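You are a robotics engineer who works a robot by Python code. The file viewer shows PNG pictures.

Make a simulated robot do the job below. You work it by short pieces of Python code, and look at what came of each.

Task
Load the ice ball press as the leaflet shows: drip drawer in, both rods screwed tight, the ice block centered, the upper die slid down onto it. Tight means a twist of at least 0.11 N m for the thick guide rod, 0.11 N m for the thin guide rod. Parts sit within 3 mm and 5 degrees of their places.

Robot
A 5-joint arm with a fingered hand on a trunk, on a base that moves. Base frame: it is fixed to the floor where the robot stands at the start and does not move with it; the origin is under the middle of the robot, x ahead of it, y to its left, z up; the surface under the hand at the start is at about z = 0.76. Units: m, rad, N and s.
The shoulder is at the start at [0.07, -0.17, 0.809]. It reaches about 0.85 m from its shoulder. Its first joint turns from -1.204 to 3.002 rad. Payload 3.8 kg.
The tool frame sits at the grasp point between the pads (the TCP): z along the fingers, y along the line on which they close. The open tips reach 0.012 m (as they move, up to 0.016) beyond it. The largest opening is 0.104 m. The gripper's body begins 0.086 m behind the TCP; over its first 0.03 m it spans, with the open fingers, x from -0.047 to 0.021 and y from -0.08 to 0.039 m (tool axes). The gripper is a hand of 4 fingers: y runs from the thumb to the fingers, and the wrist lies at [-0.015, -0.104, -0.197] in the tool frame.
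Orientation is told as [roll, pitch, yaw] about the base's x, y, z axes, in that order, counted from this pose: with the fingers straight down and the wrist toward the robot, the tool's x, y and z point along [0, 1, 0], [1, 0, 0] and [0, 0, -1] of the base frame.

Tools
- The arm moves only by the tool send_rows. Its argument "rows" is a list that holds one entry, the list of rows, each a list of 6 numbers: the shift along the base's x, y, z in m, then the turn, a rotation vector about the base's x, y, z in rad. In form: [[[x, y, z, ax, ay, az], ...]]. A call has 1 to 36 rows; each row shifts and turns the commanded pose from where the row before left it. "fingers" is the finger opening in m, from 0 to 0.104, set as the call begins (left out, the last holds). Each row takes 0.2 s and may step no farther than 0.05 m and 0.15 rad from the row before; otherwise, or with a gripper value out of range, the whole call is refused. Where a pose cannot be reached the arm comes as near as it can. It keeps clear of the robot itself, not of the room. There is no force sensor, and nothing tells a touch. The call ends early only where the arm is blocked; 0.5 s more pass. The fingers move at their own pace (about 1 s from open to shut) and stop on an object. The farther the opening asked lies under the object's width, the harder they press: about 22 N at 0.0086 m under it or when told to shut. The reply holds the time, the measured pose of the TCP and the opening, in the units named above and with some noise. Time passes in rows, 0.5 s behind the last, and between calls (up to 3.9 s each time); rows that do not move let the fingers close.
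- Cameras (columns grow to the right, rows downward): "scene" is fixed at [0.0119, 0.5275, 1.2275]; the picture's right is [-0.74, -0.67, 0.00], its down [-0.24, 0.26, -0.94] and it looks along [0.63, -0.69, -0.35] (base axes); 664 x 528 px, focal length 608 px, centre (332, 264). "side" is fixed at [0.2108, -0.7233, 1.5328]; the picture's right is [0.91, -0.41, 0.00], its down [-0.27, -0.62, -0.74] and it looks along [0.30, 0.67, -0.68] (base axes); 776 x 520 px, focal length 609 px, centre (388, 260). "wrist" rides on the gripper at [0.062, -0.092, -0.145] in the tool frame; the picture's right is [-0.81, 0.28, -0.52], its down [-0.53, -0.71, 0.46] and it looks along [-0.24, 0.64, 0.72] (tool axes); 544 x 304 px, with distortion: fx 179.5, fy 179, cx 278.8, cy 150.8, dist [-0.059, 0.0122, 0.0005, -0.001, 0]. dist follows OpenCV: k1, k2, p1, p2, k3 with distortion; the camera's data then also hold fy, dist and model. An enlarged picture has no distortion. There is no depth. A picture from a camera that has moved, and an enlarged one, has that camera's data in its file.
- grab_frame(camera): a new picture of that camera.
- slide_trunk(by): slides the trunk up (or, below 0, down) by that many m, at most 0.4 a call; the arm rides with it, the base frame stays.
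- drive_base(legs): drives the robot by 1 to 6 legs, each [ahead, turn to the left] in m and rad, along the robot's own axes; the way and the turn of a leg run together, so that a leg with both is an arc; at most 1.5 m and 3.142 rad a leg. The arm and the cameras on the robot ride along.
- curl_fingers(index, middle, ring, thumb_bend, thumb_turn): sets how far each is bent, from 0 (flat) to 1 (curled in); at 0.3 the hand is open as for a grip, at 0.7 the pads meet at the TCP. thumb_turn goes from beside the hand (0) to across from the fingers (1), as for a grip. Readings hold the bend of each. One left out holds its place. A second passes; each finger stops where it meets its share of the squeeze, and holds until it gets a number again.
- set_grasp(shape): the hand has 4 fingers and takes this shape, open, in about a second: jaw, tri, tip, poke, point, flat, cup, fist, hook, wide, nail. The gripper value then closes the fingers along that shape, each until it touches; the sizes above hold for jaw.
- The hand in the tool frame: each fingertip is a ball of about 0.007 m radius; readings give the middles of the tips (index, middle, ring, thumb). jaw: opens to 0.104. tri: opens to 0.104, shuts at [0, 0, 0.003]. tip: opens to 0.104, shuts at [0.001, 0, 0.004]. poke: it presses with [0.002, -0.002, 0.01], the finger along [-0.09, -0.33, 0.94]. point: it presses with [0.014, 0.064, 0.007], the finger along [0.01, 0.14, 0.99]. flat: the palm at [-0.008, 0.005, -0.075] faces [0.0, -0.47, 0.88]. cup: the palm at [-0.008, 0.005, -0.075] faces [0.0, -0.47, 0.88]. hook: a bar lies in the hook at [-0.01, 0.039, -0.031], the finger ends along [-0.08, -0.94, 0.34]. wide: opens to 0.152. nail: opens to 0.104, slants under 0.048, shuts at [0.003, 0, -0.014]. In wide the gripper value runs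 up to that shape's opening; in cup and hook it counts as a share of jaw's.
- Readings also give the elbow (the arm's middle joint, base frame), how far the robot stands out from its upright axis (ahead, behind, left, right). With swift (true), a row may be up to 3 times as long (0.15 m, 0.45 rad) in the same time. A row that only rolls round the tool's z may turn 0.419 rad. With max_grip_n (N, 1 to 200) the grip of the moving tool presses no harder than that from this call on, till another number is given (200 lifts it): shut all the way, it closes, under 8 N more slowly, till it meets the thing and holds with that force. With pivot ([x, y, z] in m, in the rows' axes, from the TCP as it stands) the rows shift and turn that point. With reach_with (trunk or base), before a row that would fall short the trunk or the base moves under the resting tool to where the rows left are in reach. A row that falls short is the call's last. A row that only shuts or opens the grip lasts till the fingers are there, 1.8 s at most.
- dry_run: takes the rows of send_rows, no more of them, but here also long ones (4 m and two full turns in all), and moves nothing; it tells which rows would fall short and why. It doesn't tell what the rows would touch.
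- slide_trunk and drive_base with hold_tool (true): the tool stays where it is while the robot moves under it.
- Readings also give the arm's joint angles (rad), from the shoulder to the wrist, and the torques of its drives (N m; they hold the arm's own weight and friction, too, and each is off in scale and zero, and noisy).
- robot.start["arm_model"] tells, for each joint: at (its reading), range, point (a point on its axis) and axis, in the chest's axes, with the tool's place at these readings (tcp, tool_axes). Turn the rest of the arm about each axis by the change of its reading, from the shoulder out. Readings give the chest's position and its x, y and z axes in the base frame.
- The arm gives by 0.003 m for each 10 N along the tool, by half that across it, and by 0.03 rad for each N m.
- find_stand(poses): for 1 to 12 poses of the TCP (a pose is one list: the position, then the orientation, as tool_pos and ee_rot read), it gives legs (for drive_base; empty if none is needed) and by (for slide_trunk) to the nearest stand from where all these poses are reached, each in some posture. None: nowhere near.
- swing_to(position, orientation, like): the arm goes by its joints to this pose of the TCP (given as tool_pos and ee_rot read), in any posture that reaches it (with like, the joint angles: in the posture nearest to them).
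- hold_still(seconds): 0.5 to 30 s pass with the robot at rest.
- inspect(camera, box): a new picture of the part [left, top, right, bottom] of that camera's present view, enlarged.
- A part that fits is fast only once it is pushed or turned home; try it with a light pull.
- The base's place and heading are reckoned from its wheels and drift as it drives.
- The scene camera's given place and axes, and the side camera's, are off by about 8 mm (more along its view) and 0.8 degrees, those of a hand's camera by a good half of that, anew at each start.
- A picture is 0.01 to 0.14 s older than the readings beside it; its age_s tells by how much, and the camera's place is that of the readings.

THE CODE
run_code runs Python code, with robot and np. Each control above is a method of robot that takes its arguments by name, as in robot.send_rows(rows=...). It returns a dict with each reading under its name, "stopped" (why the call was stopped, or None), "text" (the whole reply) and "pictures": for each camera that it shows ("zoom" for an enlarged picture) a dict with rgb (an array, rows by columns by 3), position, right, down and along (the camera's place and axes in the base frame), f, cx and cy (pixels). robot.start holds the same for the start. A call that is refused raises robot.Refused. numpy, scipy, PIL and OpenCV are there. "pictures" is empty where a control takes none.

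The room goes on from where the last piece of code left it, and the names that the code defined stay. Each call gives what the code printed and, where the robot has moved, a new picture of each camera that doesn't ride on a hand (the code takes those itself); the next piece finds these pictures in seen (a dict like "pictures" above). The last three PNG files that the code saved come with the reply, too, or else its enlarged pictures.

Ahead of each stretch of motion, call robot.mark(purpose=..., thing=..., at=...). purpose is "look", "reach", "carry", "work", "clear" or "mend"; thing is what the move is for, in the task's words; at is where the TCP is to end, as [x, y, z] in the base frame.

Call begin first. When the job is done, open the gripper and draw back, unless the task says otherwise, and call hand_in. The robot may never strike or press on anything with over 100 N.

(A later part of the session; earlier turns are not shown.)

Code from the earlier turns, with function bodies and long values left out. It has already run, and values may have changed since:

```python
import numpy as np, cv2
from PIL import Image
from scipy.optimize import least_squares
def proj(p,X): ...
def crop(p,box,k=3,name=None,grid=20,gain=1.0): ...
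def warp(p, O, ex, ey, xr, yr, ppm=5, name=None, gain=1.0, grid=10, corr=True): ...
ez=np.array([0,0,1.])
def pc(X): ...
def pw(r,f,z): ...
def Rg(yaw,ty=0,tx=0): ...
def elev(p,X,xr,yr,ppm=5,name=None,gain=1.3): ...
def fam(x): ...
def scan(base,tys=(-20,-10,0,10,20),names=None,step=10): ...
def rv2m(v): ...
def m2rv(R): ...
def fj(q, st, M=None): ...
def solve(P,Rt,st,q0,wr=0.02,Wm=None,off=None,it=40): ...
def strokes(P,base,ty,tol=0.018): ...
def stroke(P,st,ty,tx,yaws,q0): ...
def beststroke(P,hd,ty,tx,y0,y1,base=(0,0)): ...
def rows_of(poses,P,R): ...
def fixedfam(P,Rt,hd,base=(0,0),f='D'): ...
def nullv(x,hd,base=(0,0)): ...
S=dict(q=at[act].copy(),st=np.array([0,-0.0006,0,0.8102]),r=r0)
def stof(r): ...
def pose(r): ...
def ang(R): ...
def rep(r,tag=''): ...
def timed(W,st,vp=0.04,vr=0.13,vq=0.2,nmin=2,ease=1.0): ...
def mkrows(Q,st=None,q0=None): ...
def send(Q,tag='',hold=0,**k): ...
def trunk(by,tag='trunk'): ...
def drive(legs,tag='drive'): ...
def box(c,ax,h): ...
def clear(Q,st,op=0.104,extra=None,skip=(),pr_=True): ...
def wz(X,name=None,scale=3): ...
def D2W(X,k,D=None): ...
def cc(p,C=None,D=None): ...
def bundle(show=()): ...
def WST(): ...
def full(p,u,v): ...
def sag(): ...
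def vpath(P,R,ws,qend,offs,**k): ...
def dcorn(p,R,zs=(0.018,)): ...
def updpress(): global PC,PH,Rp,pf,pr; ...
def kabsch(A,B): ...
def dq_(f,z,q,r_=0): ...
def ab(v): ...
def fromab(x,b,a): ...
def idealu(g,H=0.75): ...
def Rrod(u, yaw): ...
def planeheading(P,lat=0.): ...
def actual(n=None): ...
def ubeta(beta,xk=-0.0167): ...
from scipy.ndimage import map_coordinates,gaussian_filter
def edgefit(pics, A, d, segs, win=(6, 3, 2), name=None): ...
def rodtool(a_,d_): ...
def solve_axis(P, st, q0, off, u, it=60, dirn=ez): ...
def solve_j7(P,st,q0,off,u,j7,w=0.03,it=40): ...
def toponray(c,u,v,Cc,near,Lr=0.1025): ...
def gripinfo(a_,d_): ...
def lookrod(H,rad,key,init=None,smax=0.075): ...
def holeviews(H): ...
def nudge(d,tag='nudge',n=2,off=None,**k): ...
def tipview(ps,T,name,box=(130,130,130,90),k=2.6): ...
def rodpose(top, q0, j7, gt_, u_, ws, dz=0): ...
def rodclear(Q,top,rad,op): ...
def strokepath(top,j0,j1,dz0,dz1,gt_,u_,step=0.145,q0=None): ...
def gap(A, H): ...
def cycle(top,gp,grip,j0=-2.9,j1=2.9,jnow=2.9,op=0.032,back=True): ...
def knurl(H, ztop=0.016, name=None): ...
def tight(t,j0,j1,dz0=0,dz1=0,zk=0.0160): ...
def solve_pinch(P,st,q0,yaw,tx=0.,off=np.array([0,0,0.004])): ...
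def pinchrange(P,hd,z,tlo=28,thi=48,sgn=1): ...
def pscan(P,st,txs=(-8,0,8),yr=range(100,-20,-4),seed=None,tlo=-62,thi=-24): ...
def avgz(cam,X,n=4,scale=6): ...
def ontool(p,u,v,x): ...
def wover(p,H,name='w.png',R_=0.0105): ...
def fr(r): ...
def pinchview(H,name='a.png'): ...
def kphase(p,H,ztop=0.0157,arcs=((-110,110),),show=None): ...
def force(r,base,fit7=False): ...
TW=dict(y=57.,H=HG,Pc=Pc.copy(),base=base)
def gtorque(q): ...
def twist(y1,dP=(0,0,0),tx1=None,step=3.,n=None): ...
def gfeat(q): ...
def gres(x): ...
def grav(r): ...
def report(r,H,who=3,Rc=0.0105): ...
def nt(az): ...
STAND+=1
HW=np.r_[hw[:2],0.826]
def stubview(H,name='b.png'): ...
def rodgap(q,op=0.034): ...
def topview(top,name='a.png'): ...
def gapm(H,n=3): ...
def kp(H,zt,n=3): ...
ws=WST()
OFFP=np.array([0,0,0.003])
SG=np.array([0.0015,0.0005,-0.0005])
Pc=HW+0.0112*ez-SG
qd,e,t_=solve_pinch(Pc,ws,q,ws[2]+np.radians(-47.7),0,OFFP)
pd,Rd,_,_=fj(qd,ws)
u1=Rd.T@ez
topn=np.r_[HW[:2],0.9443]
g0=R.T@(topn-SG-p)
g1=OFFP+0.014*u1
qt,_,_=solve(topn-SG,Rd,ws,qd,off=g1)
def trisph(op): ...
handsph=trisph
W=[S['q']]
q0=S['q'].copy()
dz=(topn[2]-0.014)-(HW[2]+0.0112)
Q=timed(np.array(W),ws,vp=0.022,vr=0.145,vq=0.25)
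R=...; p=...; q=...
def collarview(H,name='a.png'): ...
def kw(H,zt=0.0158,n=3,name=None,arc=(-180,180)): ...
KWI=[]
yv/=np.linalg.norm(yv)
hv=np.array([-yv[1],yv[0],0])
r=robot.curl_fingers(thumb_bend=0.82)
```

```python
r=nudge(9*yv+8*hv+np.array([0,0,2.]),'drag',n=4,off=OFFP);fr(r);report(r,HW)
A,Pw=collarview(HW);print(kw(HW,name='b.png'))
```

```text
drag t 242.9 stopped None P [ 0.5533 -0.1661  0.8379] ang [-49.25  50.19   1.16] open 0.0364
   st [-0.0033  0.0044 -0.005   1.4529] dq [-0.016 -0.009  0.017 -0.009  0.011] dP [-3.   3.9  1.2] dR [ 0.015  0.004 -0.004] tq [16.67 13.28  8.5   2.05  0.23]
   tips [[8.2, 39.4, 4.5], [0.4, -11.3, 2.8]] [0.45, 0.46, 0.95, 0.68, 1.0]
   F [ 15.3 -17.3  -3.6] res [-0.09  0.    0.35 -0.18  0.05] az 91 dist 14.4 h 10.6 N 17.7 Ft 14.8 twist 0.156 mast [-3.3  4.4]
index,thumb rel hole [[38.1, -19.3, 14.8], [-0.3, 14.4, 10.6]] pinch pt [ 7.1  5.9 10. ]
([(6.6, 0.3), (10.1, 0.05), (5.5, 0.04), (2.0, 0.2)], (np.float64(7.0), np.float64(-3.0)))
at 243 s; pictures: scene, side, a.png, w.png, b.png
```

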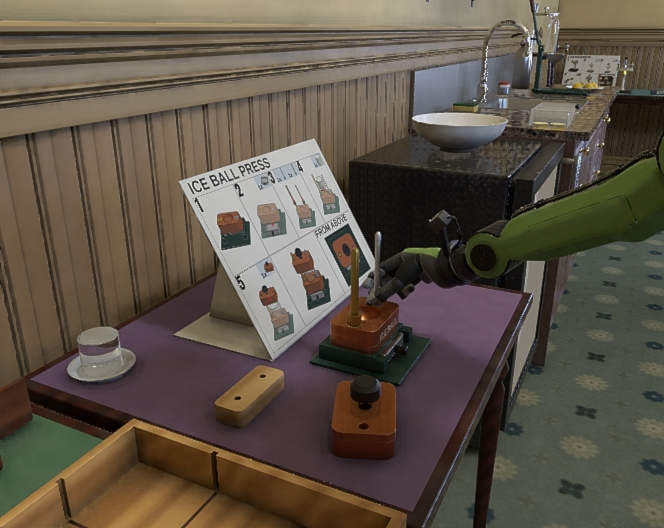

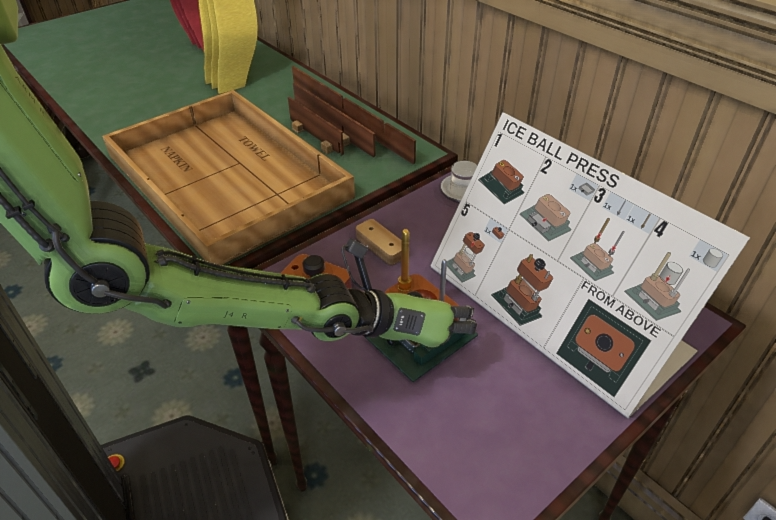

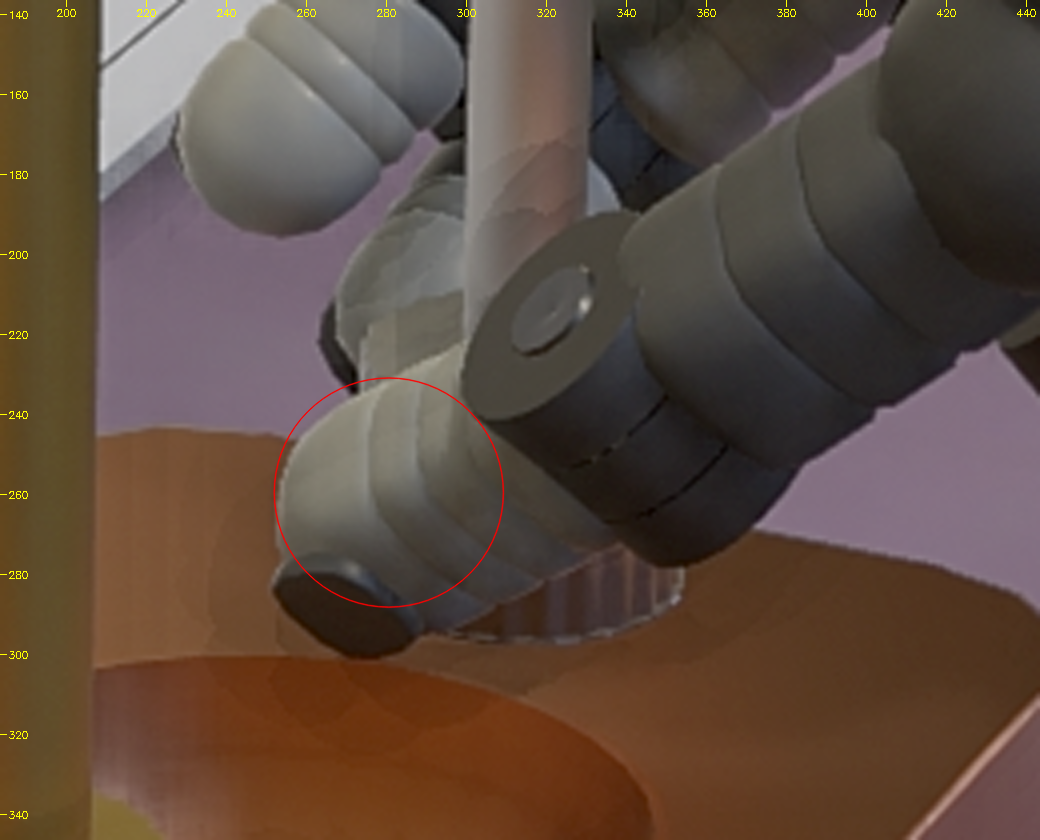

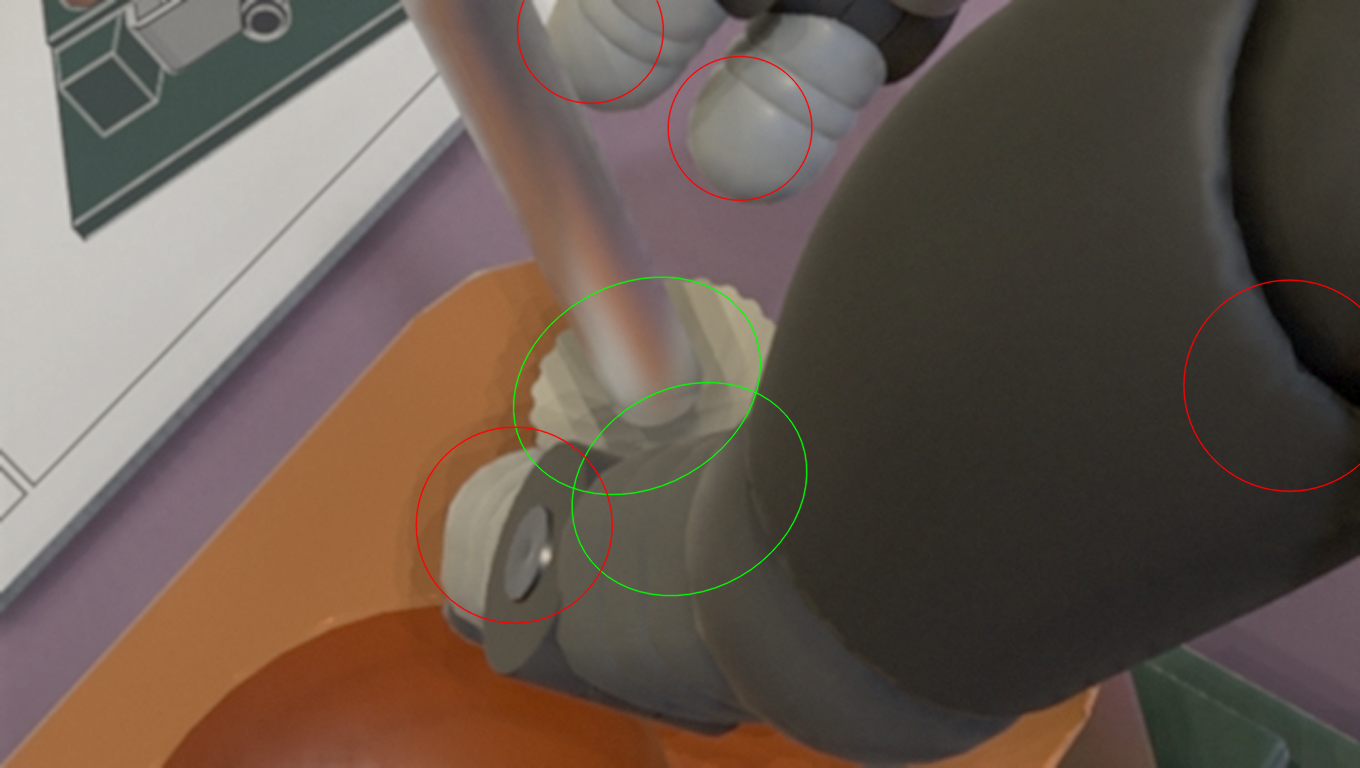

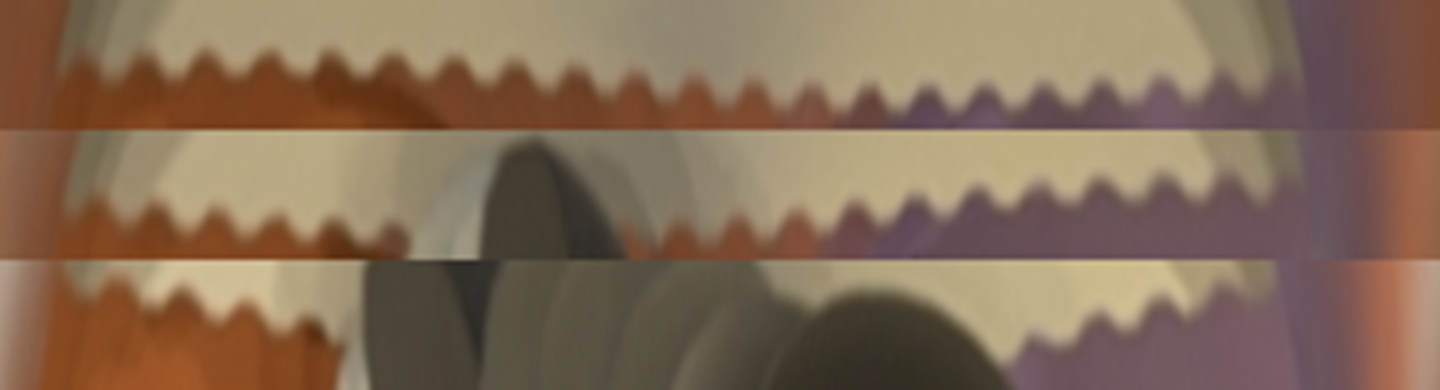

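```python
def rimfit(im,arcs):
    th=np.radians(np.arange(0,360,0.5));rs=np.arange(0.0090,0.0116,0.0001)*1000;g=(im[...,1]-0.5*im[...,2]-0.5*im[...,0])/(im.sum(2)+1)
    m=np.zeros(720,bool)
    for a,b in arcs:m|=(np.degrees(th)>=a)&(np.degrees(th)<=b)
    re=np.zeros(720)
    for j in np.where(m)[0]:
        hi=g[:2,j].mean();lo=g[-2:,j].mean();f=np.clip((g[:,j]-lo)/(hi-lo+1e-6),0,1);re[j]=rs[0]+0.1*f.sum()
    best=None
    for ph in np.arange(0,15,1.):
        def f(x):
            t=th[m];tt=t-(-x[1]*np.sin(t)+x[2]*np.cos(t))/10.3
            return x[0]+x[1]*np.cos(t)+x[2]*np.sin(t)+0.2*np.cos(24*(tt+np.radians(x[3])))-re[m]
        s=least_squares(f,[10.3,0,0,ph],loss='soft_l1',f_scale=0.1)
        if best is None or s.cost<best.cost:best=s
    return best.x[:3].round(2),round(best.x[3]%15,1),round(np.sqrt((best.fun**2).mean()),3)
for im in KWI:print(rimfit(im,((22,82),(258,315))))
print(rimfit(KWI[0],((22,315),)),rimfit(KWI[1],((22,95),(165,315))))
A=avgz('scene',HW+0.012*ez,n=6);u,v=proj(cc(A),HW+0.008*ez)[0].astype(int)
Image.fromarray(crop({'rgb':(255*(A['rgb']/255.)**0.6).astype(np.uint8)},(u-80,v-70,u+80,v+60),7)).save('a.png')
```

```text
(array([10.67, -0.17, -0.26]), np.float64(0.9), np.float64(0.04))
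(array([10.69, -0.26,  0.41]), np.float64(0.9), np.float64(0.038))
(array([10.59, -1.17,  0.15]), np.float64(12.0), np.float64(0.052))
(array([10.67, -0.2 , -0.29]), np.float64(0.7), np.float64(0.042)) (array([10.72, -0.31,  0.42]), np.float64(1.0), np.float64(0.045))
at 243 s; pictures: a.png
```

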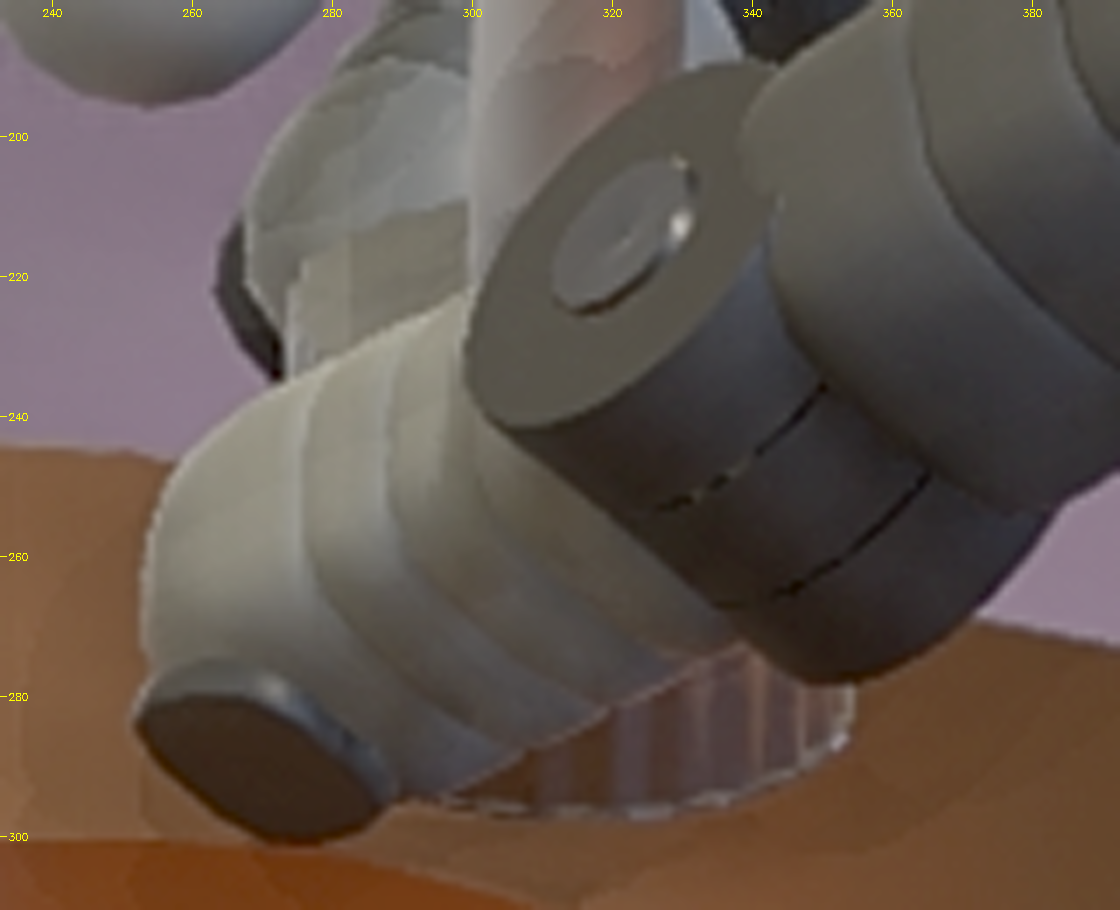

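```python
def kp2(H):
    kw(H,name='b.png');print('knurl',rimfit(KWI[-1],((22,78),(268,312))))
    A=avgz('scene',H+0.012*ez,n=4);TW.setdefault('sc',[]).append(A)
TW['sc']=[A]
r=nudge(5*yv+5*hv+np.array([0,0,1.]),'drag',n=3,off=OFFP);fr(r);report(r,HW)
A,Pw=collarview(HW);kp2(HW)
```

```text
drag t 243.9 stopped None P [ 0.5606 -0.1672  0.8376] ang [-49.5   50.3    1.26] open 0.039
   st [-0.0031  0.0041 -0.0046  1.4545] dq [-0.011 -0.008  0.01  -0.007  0.014] dP [-3.   3.3 -1.7] dR [ 0.018  0.003 -0.007] tq [18.42 16.87  9.36  2.49  0.35]
   tips [[8.2, 39.4, 4.5], [-0.4, -14.0, 4.2]] [0.45, 0.46, 0.95, 0.67, 1.0]
   F [ 15.3 -22.3  -1. ] res [-0.14  0.    0.51 -0.16  0.01] az 70 dist 16.7 h 8.8 N 15.9 Ft 21.9 twist 0.23 mast [-3.1  4.1]
index,thumb rel hole [[45.3, -20.5, 14.5], [5.6, 15.8, 8.8]] pinch pt [14.4  4.8  9.7]
knurl (array([10.49, -0.24,  0.29]), np.float64(12.6), np.float64(0.389))
at 244 s; pictures: scene, side, a.png, w.png, b.png
```

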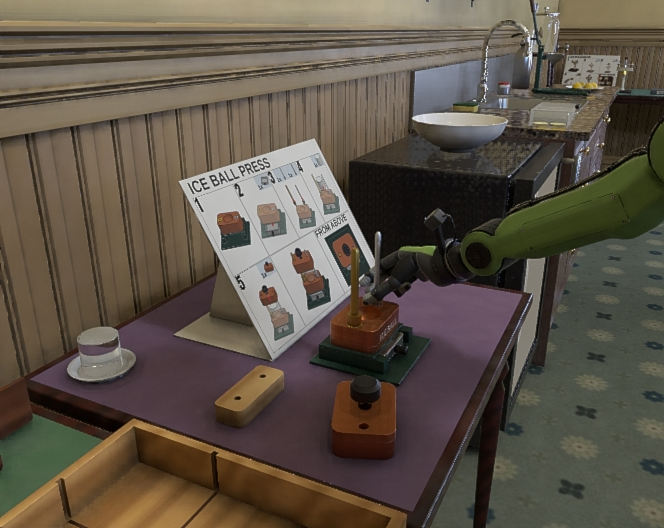

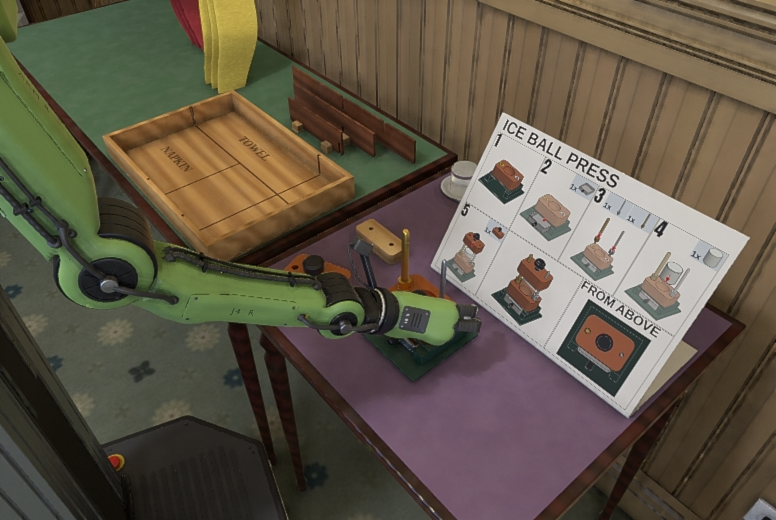

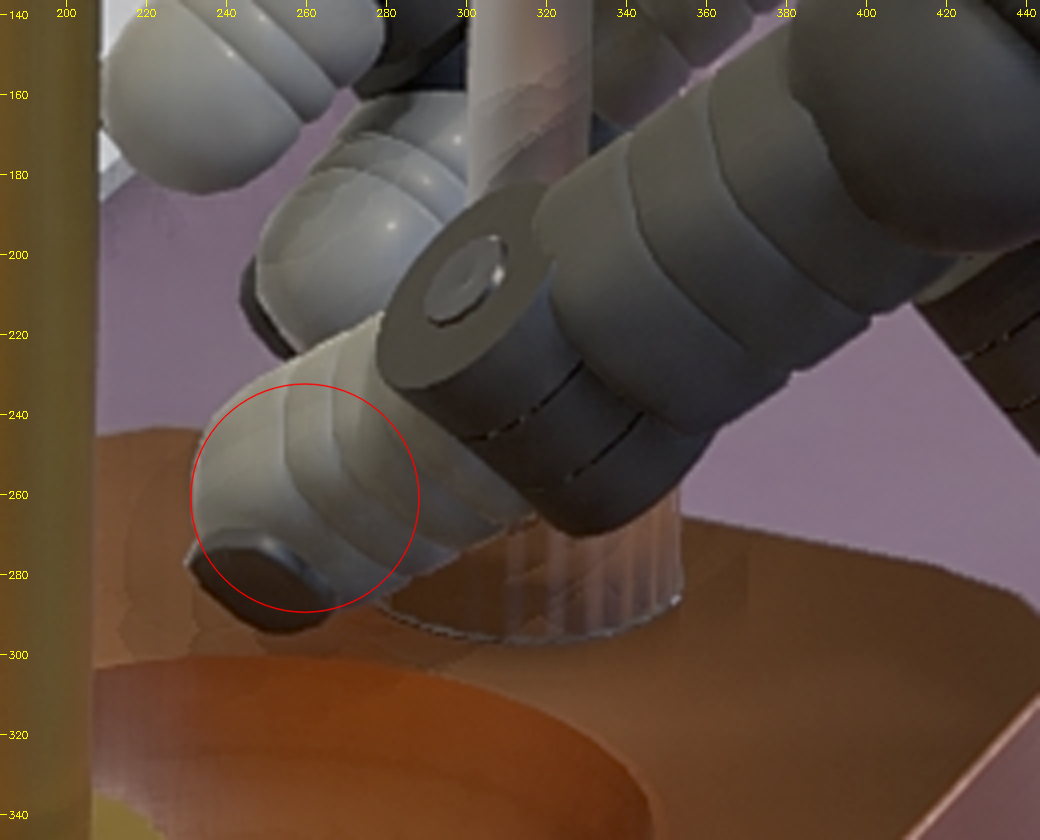

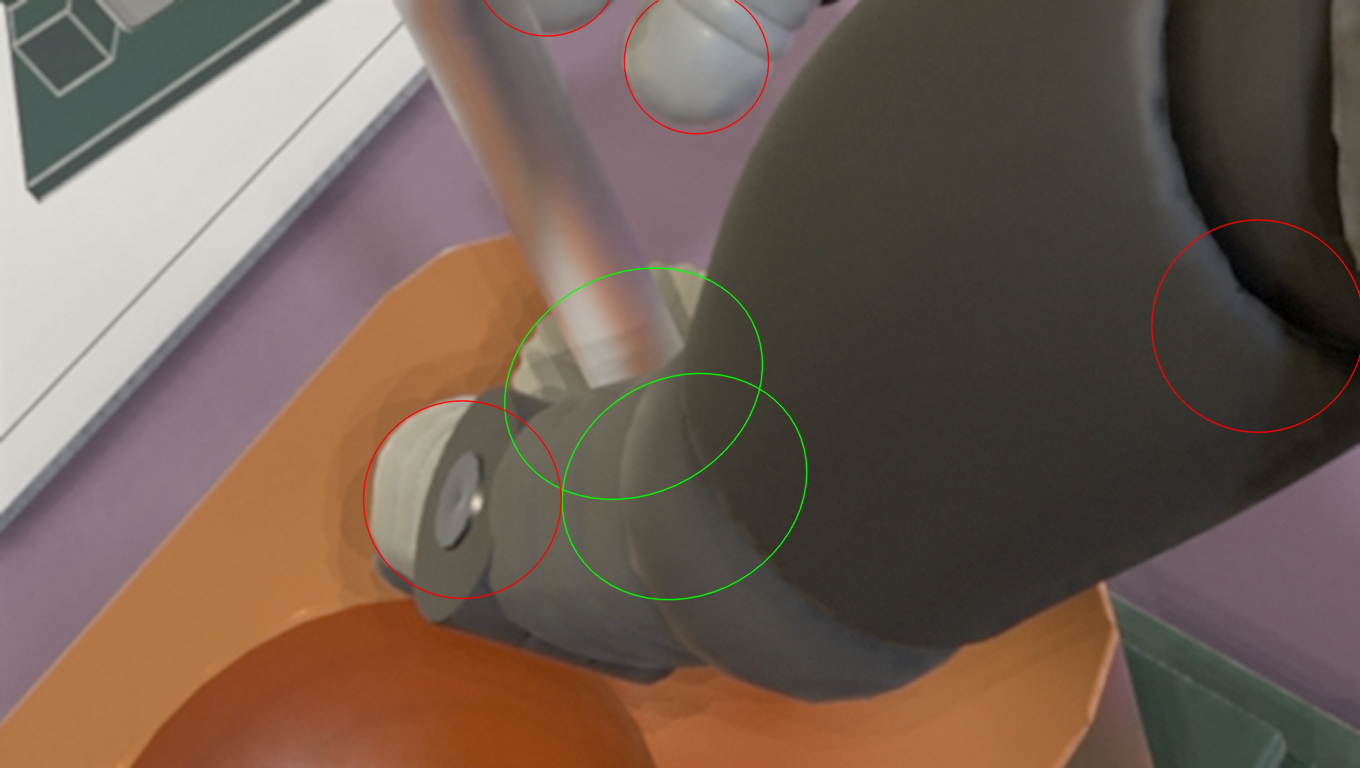

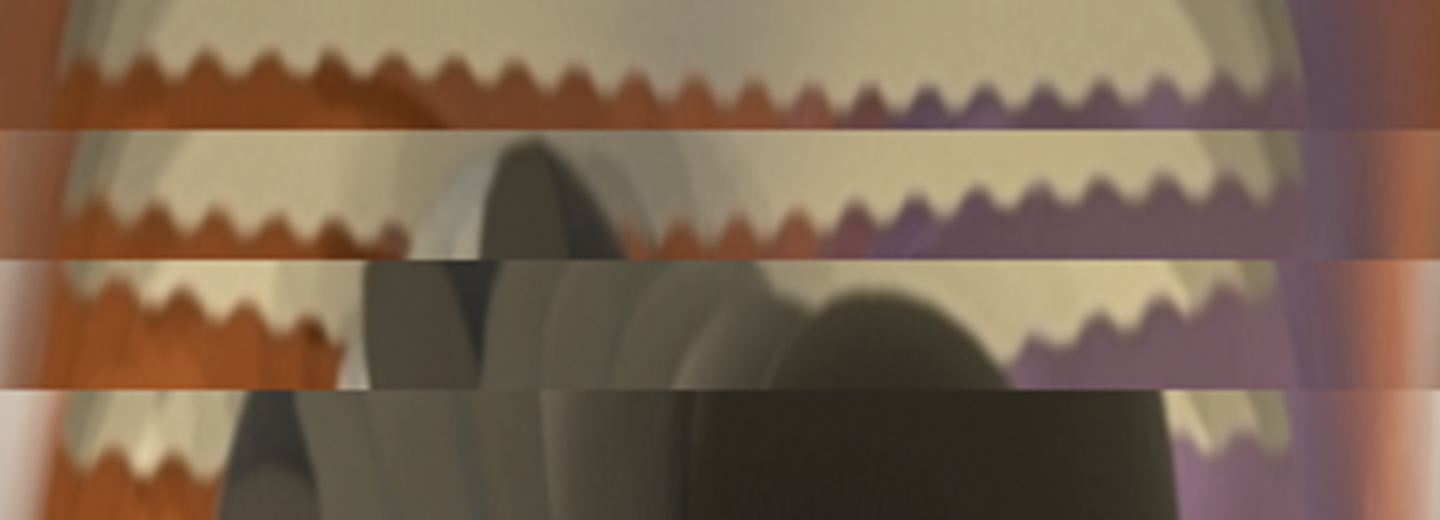

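```python
r=robot.curl_fingers(thumb_bend=0.45);rep(r,'thumb off');fr(r);report(r,HW)
F,_=force(r,grav(r))
if np.linalg.norm(F)>5:r=robot.hold_still(seconds=0.6);rep(r,'wait');fr(r);report(r,HW);F,_=force(r,grav(r))
if np.linalg.norm(F)<5:
    r=nudge(-13*yv-17.5*hv+np.array([0,0,-3.5]),'back',n=3,off=OFFP);fr(r)
    kw(HW,name='b.png');print('knurl',rimfit(KWI[-1],((22,315),)))
    A,Pw=collarview(HW)
```

```text
thumb off t 245.2 stopped None P [ 0.5684 -0.1754  0.8402] ang [-48.99  50.25   0.45] open 0.0658
   st [-0.0006  0.     -0.0053  1.4544] dq [ 0.    -0.001  0.007 -0.002  0.01 ] dP [ 2.4 -0.4  1. ] dR [ 0.011 -0.002 -0.008] tq [9.31 1.66 6.08 0.97 0.1 ]
   tips [[8.2, 39.4, 4.5], [-0.4, -41.1, 3.2]] [0.45, 0.46, 0.95, 0.45, 0.99]
   F [-0.3  0.3  0. ] res [-0.06  0.    0.2  -0.07  0.01] az 100 dist 27.9 h 12.1 N -0.4 Ft -0.3 twist -0.003 mast [-0.6  0. ]
back t 246.2 stopped None P [ 0.5451 -0.1772  0.8377] ang [-48.99  50.25   0.45] open 0.0649
   st [-0.0008  0.0001 -0.005   1.4544] dq [-0.003 -0.001  0.007 -0.001  0.01 ] dP [ 1.  -0.5  2. ] dR [ 0.011 -0.002 -0.008] tq [8.67 1.87 6.21 1.02 0.09]
   tips [[8.2, 39.4, 4.5], [-0.4, -41.1, 3.2]] [0.45, 0.46, 0.95, 0.45, 0.99]
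knurl (array([10.61, -0.1 , -0.54]), np.float64(11.5), np.float64(0.041))
index,thumb rel hole [[29.7, -30.6, 14.9], [-28.3, 25.6, 9.6]] pinch pt [-1.1 -5.2  9.8]
at 246 s; pictures: scene, side, b.png, a.png, w.png
```

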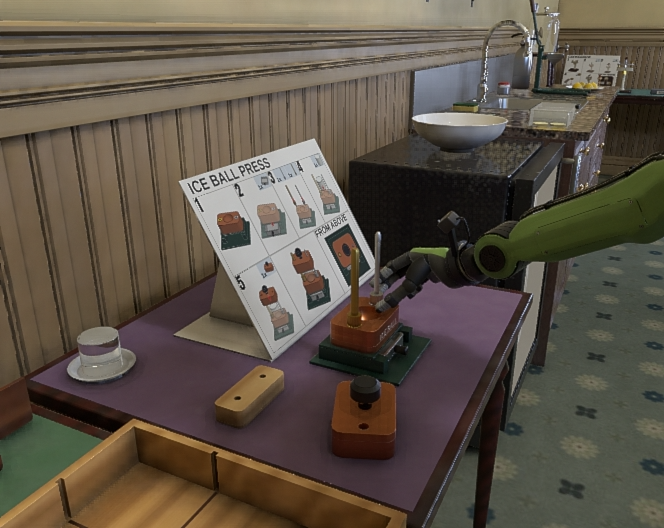

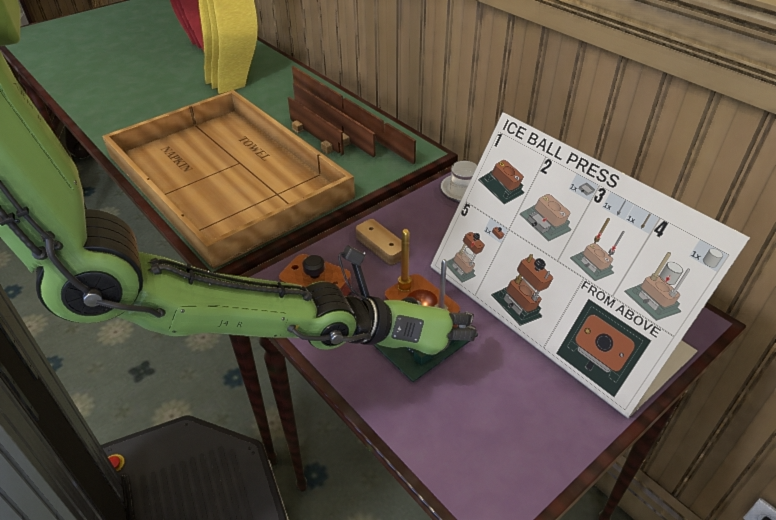

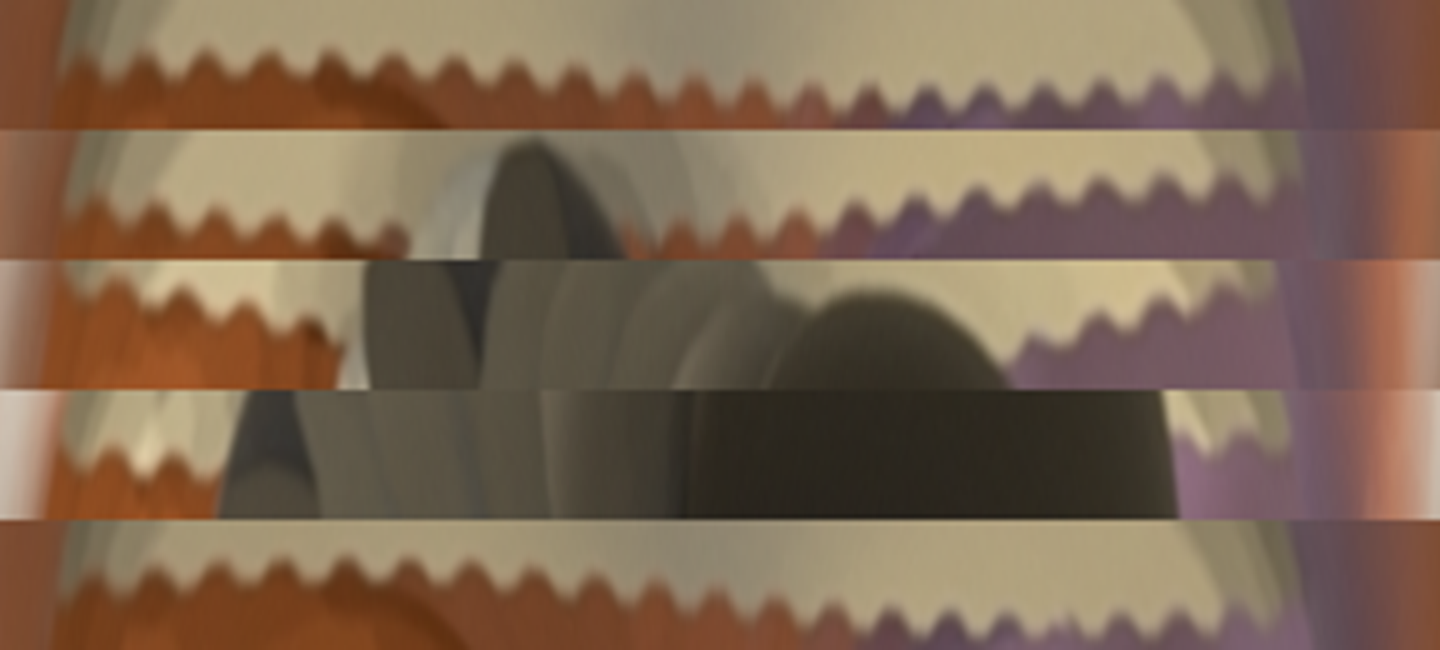

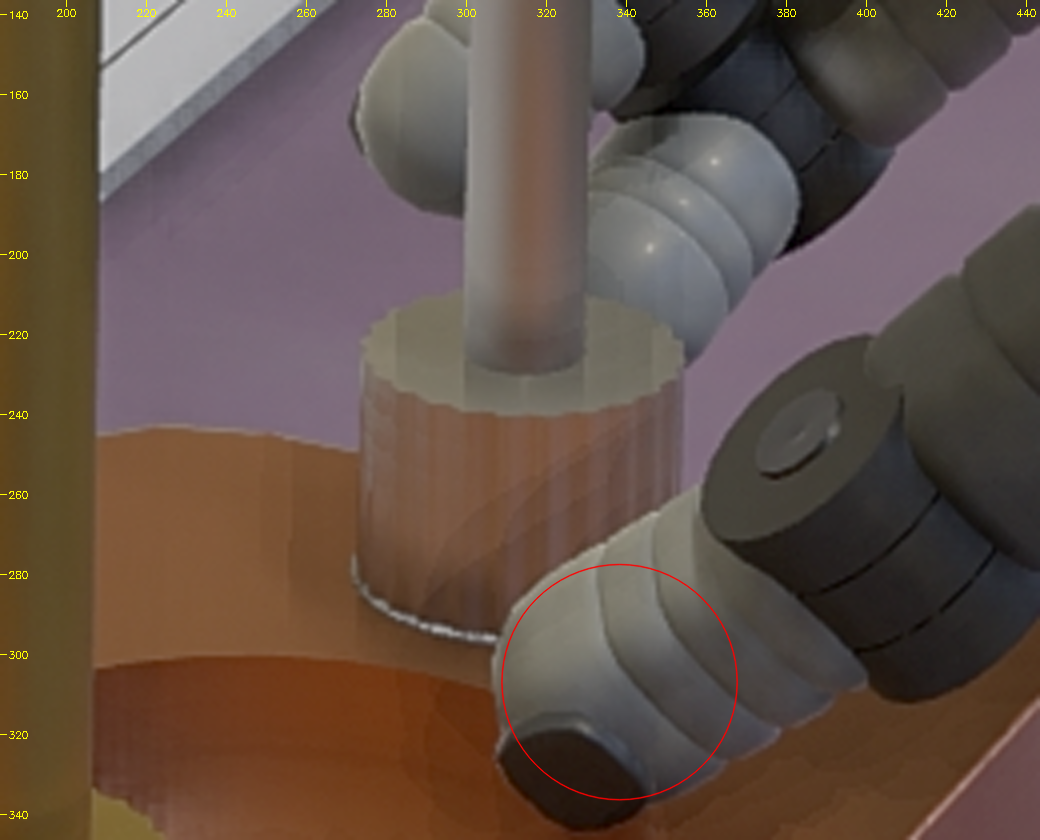

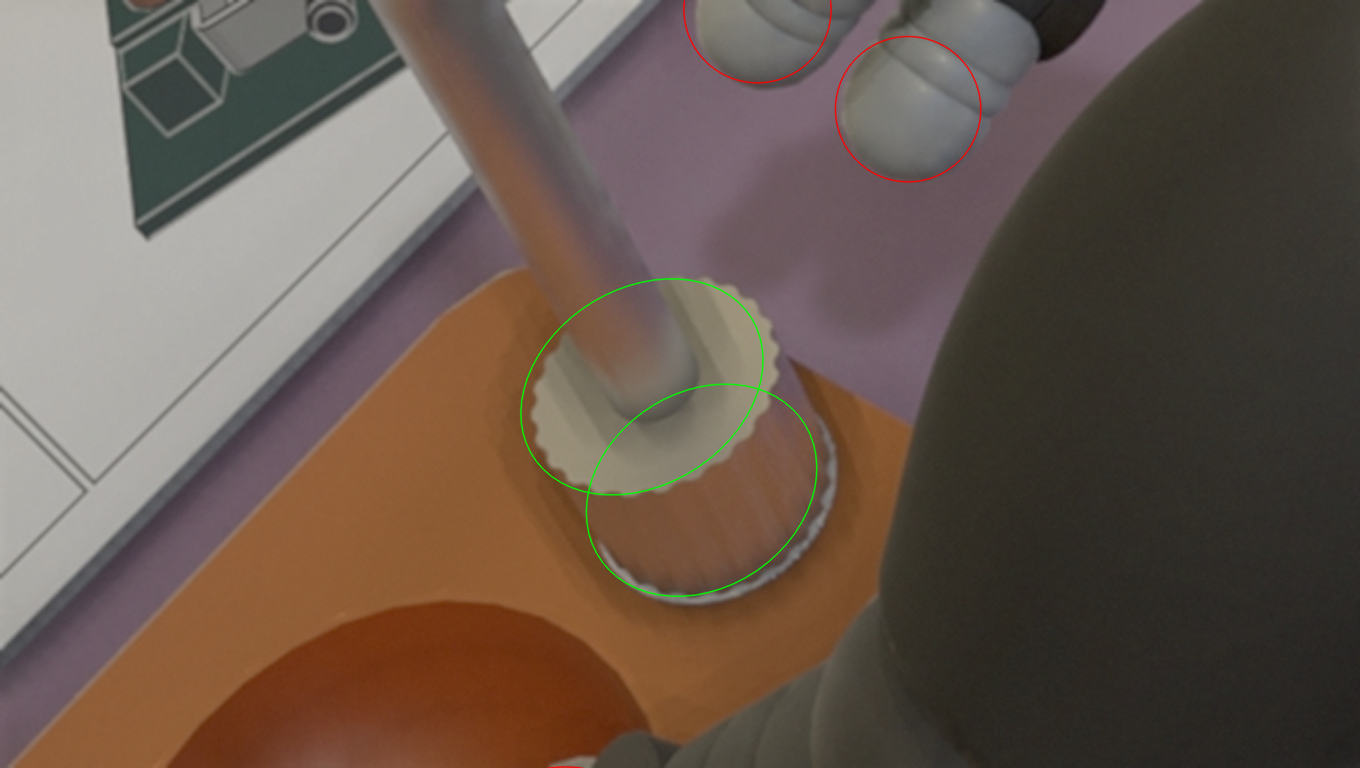

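```python
def dragpath(pts,tag):
    ws=WST();p,R,_,_=fj(S['q'],ws);P0=p+R@OFFP;q=S['q'];Q=[]
    for a,b,c in pts:
        q,_,_=solve(P0+1e-3*(a*yv+b*hv+c*ez),R,ws,q,off=OFFP);Q.append(q)
    r=send(Q,tag);fr(r);report(r,HW);return r
r=robot.curl_fingers(thumb_bend=0.82);rep(r,'thumb on');fr(r);report(r,HW)
r=dragpath([(3,0,0),(6.5,0.5,0),(9.5,1.5,0.3),(11.5,3.5,0.8),(12.5,6,1.4)],'drag')
A,Pw=collarview(HW);kw(HW,name='b.png');print('knurl',rimfit(KWI[-1],((22,80),(255,312))))
```

```text
thumb on t 247.5 stopped None P [ 0.5403 -0.1712  0.8352] ang [-48.72  50.19   0.63] open 0.034
   st [-0.0022  0.0022 -0.0043  1.4534] dq [-0.012 -0.007  0.014 -0.005  0.008] dP [-2.6  3.1  0.5] dR [ 0.011  0.    -0.002] tq [13.68 10.34  8.48  1.6   0.27]
   tips [[8.2, 39.4, 4.5], [2.3, -10.1, 2.1]] [0.45, 0.46, 0.95, 0.68, 1.0]
   F [  9.7 -13.   -1.2] res [ 0.04 -0.   -0.18  0.08 -0.02] az 144 dist 15.0 h 9.7 N 15.6 Ft -4.7 twist -0.05 mast [-2.2  2.2]
drag t 248.6 stopped None P [ 0.5458 -0.1739  0.8385] ang [-48.93  49.79   0.44] open 0.0405
   st [-0.0075  0.0028 -0.0055  1.4537] dq [-0.027 -0.009  0.036 -0.018  0.005] dP [-4.4  5.7  2.1] dR [ 0.008  0.004 -0.001] tq [19.71 10.82  9.25  1.98  0.24]
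   tips [[8.2, 39.4, 4.5], [-0.4, -15.9, 3.9]] [0.45, 0.46, 0.95, 0.67, 1.0]
   F [ 25.3 -13.6  -9.6] res [ 0.01  0.   -0.06 -0.07  0.05] az 136 dist 14.8 h 9.8 N 27.6 Ft 7.9 twist 0.083 mast [-7.5  2.8]
index,thumb rel hole [[30.5, -27.2, 15.7], [-10.6, 10.3, 9.8]] pinch pt [-0.4 -1.9 10.6]
knurl (array([10.7 , -0.25, -0.01]), np.float64(11.8), np.float64(0.03))
at 249 s; pictures: scene, side, a.png, w.png, b.png
```

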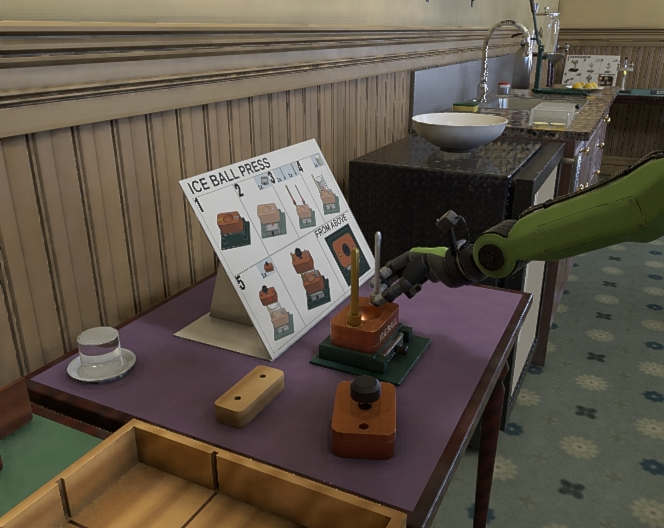

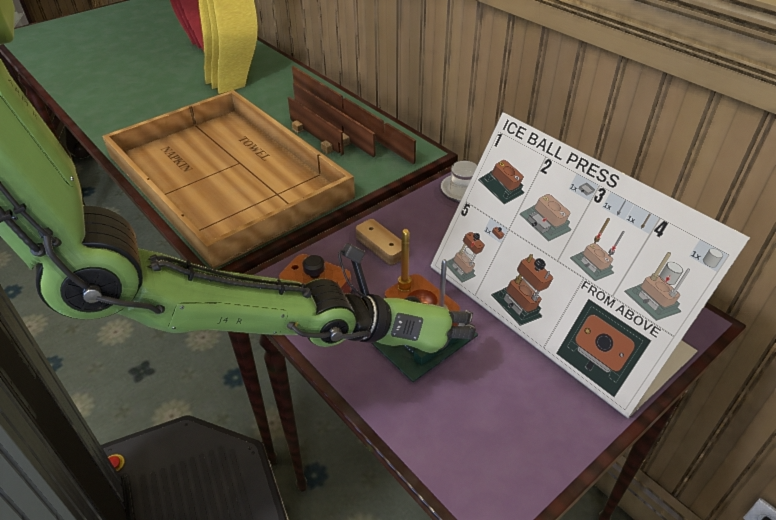

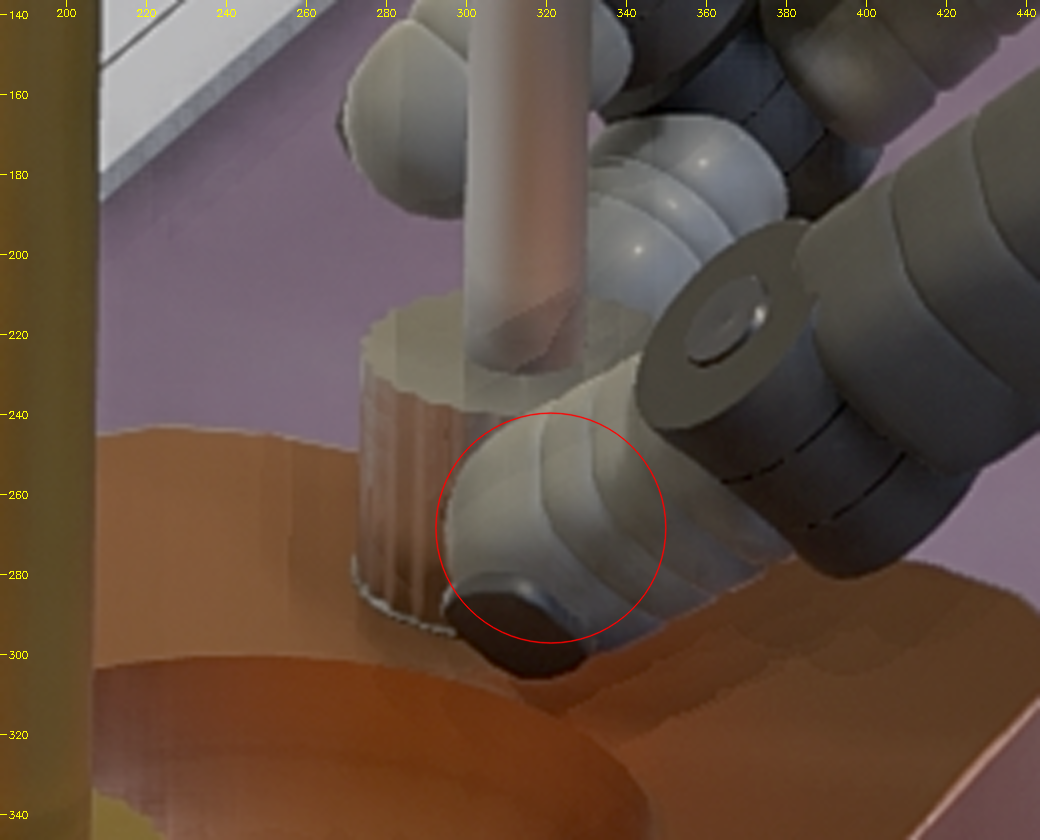

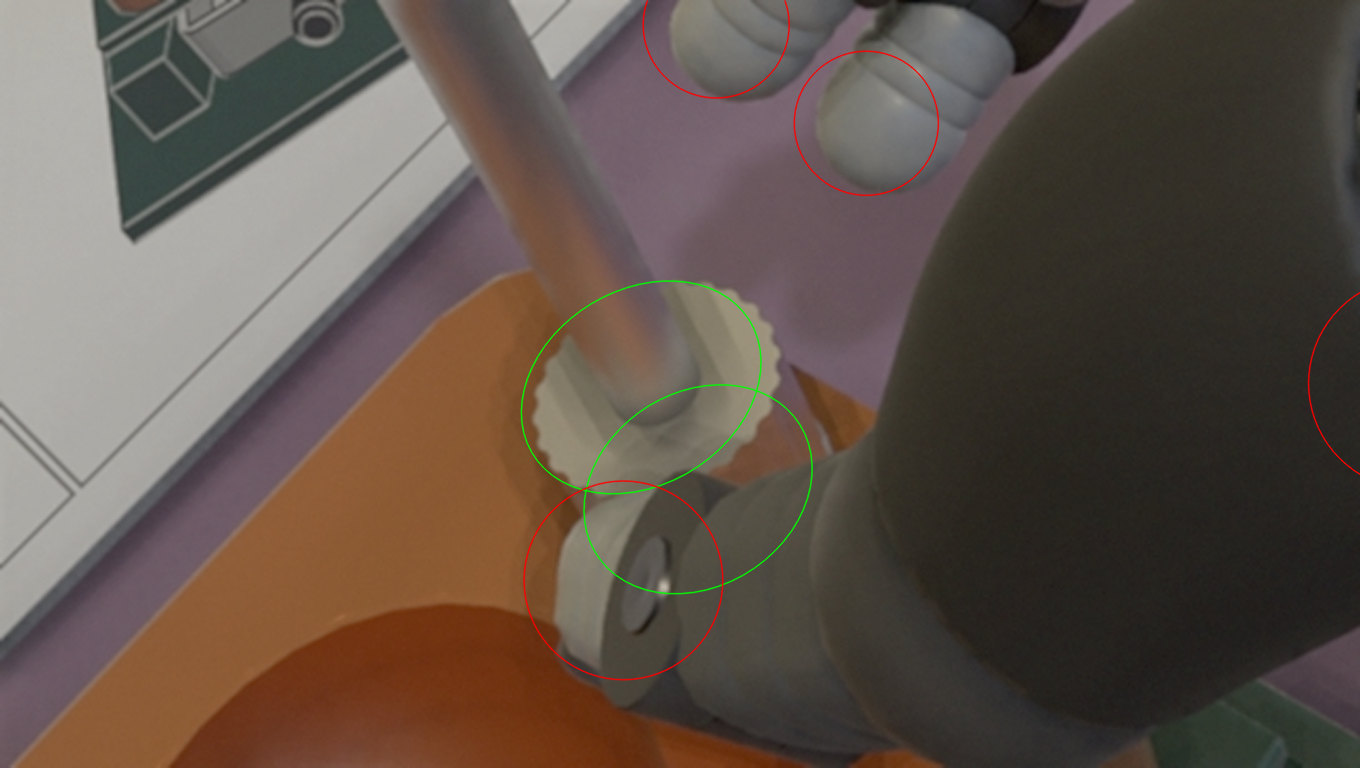

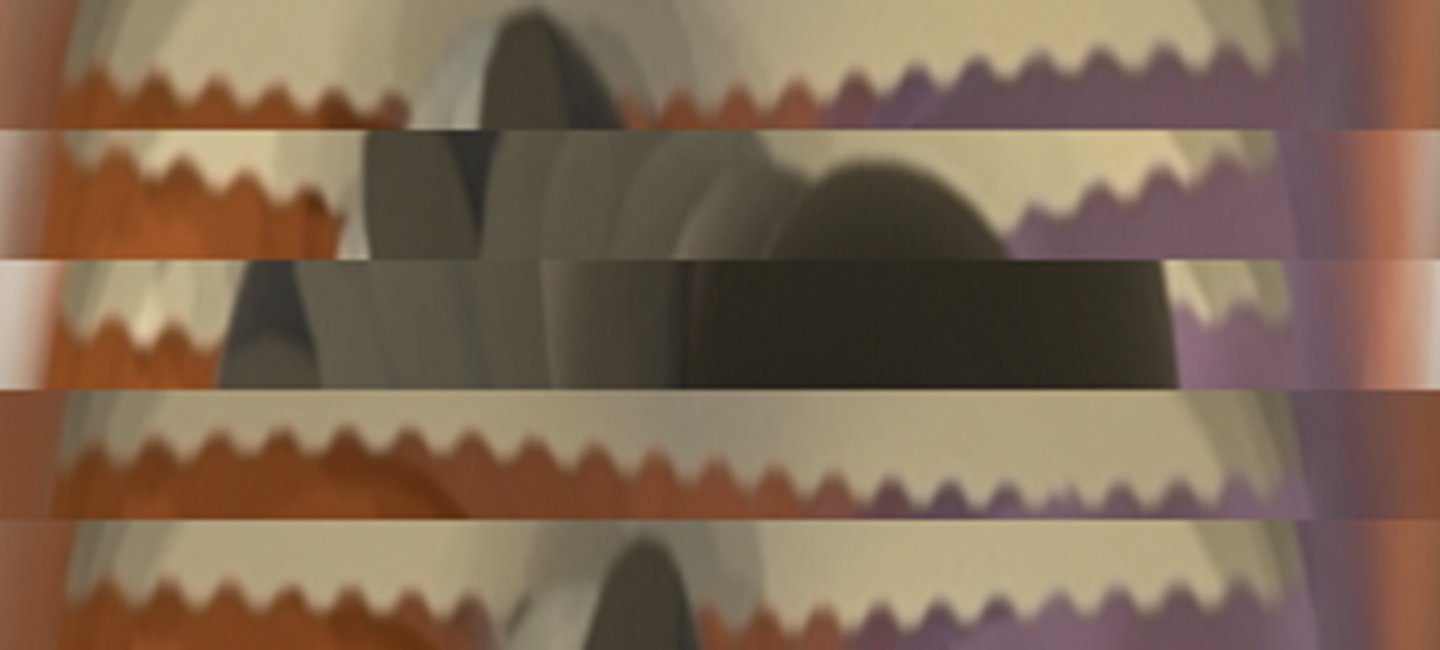

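```python
r=dragpath([(0,1.3,1.2),(0.2,2.8,2.4),(0.5,4,3.2)],'drag')
A,Pw=collarview(HW);kw(HW,name='b.png');print('knurl',rimfit(KWI[-1],((22,80),(258,312))))
```

```text
drag t 249.5 stopped None P [ 0.5488 -0.1723  0.8409] ang [-49.24  49.73   1.15] open 0.041
   st [-0.0072  0.0025 -0.0052  1.4536] dq [-0.028 -0.009  0.038 -0.024  0.007] dP [-5.   5.1  1.4] dR [0.013 0.01  0.001] tq [21.7   9.07 10.45  2.57  0.3 ]
   tips [[8.2, 39.4, 4.5], [-2.8, -15.8, 3.3]] [0.45, 0.46, 0.95, 0.67, 1.0]
   F [ 27.8 -11.   -8.6] res [ 0.02  0.   -0.1  -0.12  0.09] az 131 dist 13.9 h 10.8 N 26.5 Ft 13.7 twist 0.144 mast [-7.2  2.5]
index,thumb rel hole [[33.6, -25.5, 17.7], [-9.1, 10.5, 10.8]] pinch pt [ 2.6 -0.3 13. ]
knurl (array([10.75, -0.26,  0.03]), np.float64(11.6), np.float64(0.037))
at 250 s; pictures: scene, side, a.png, w.png, b.png
```

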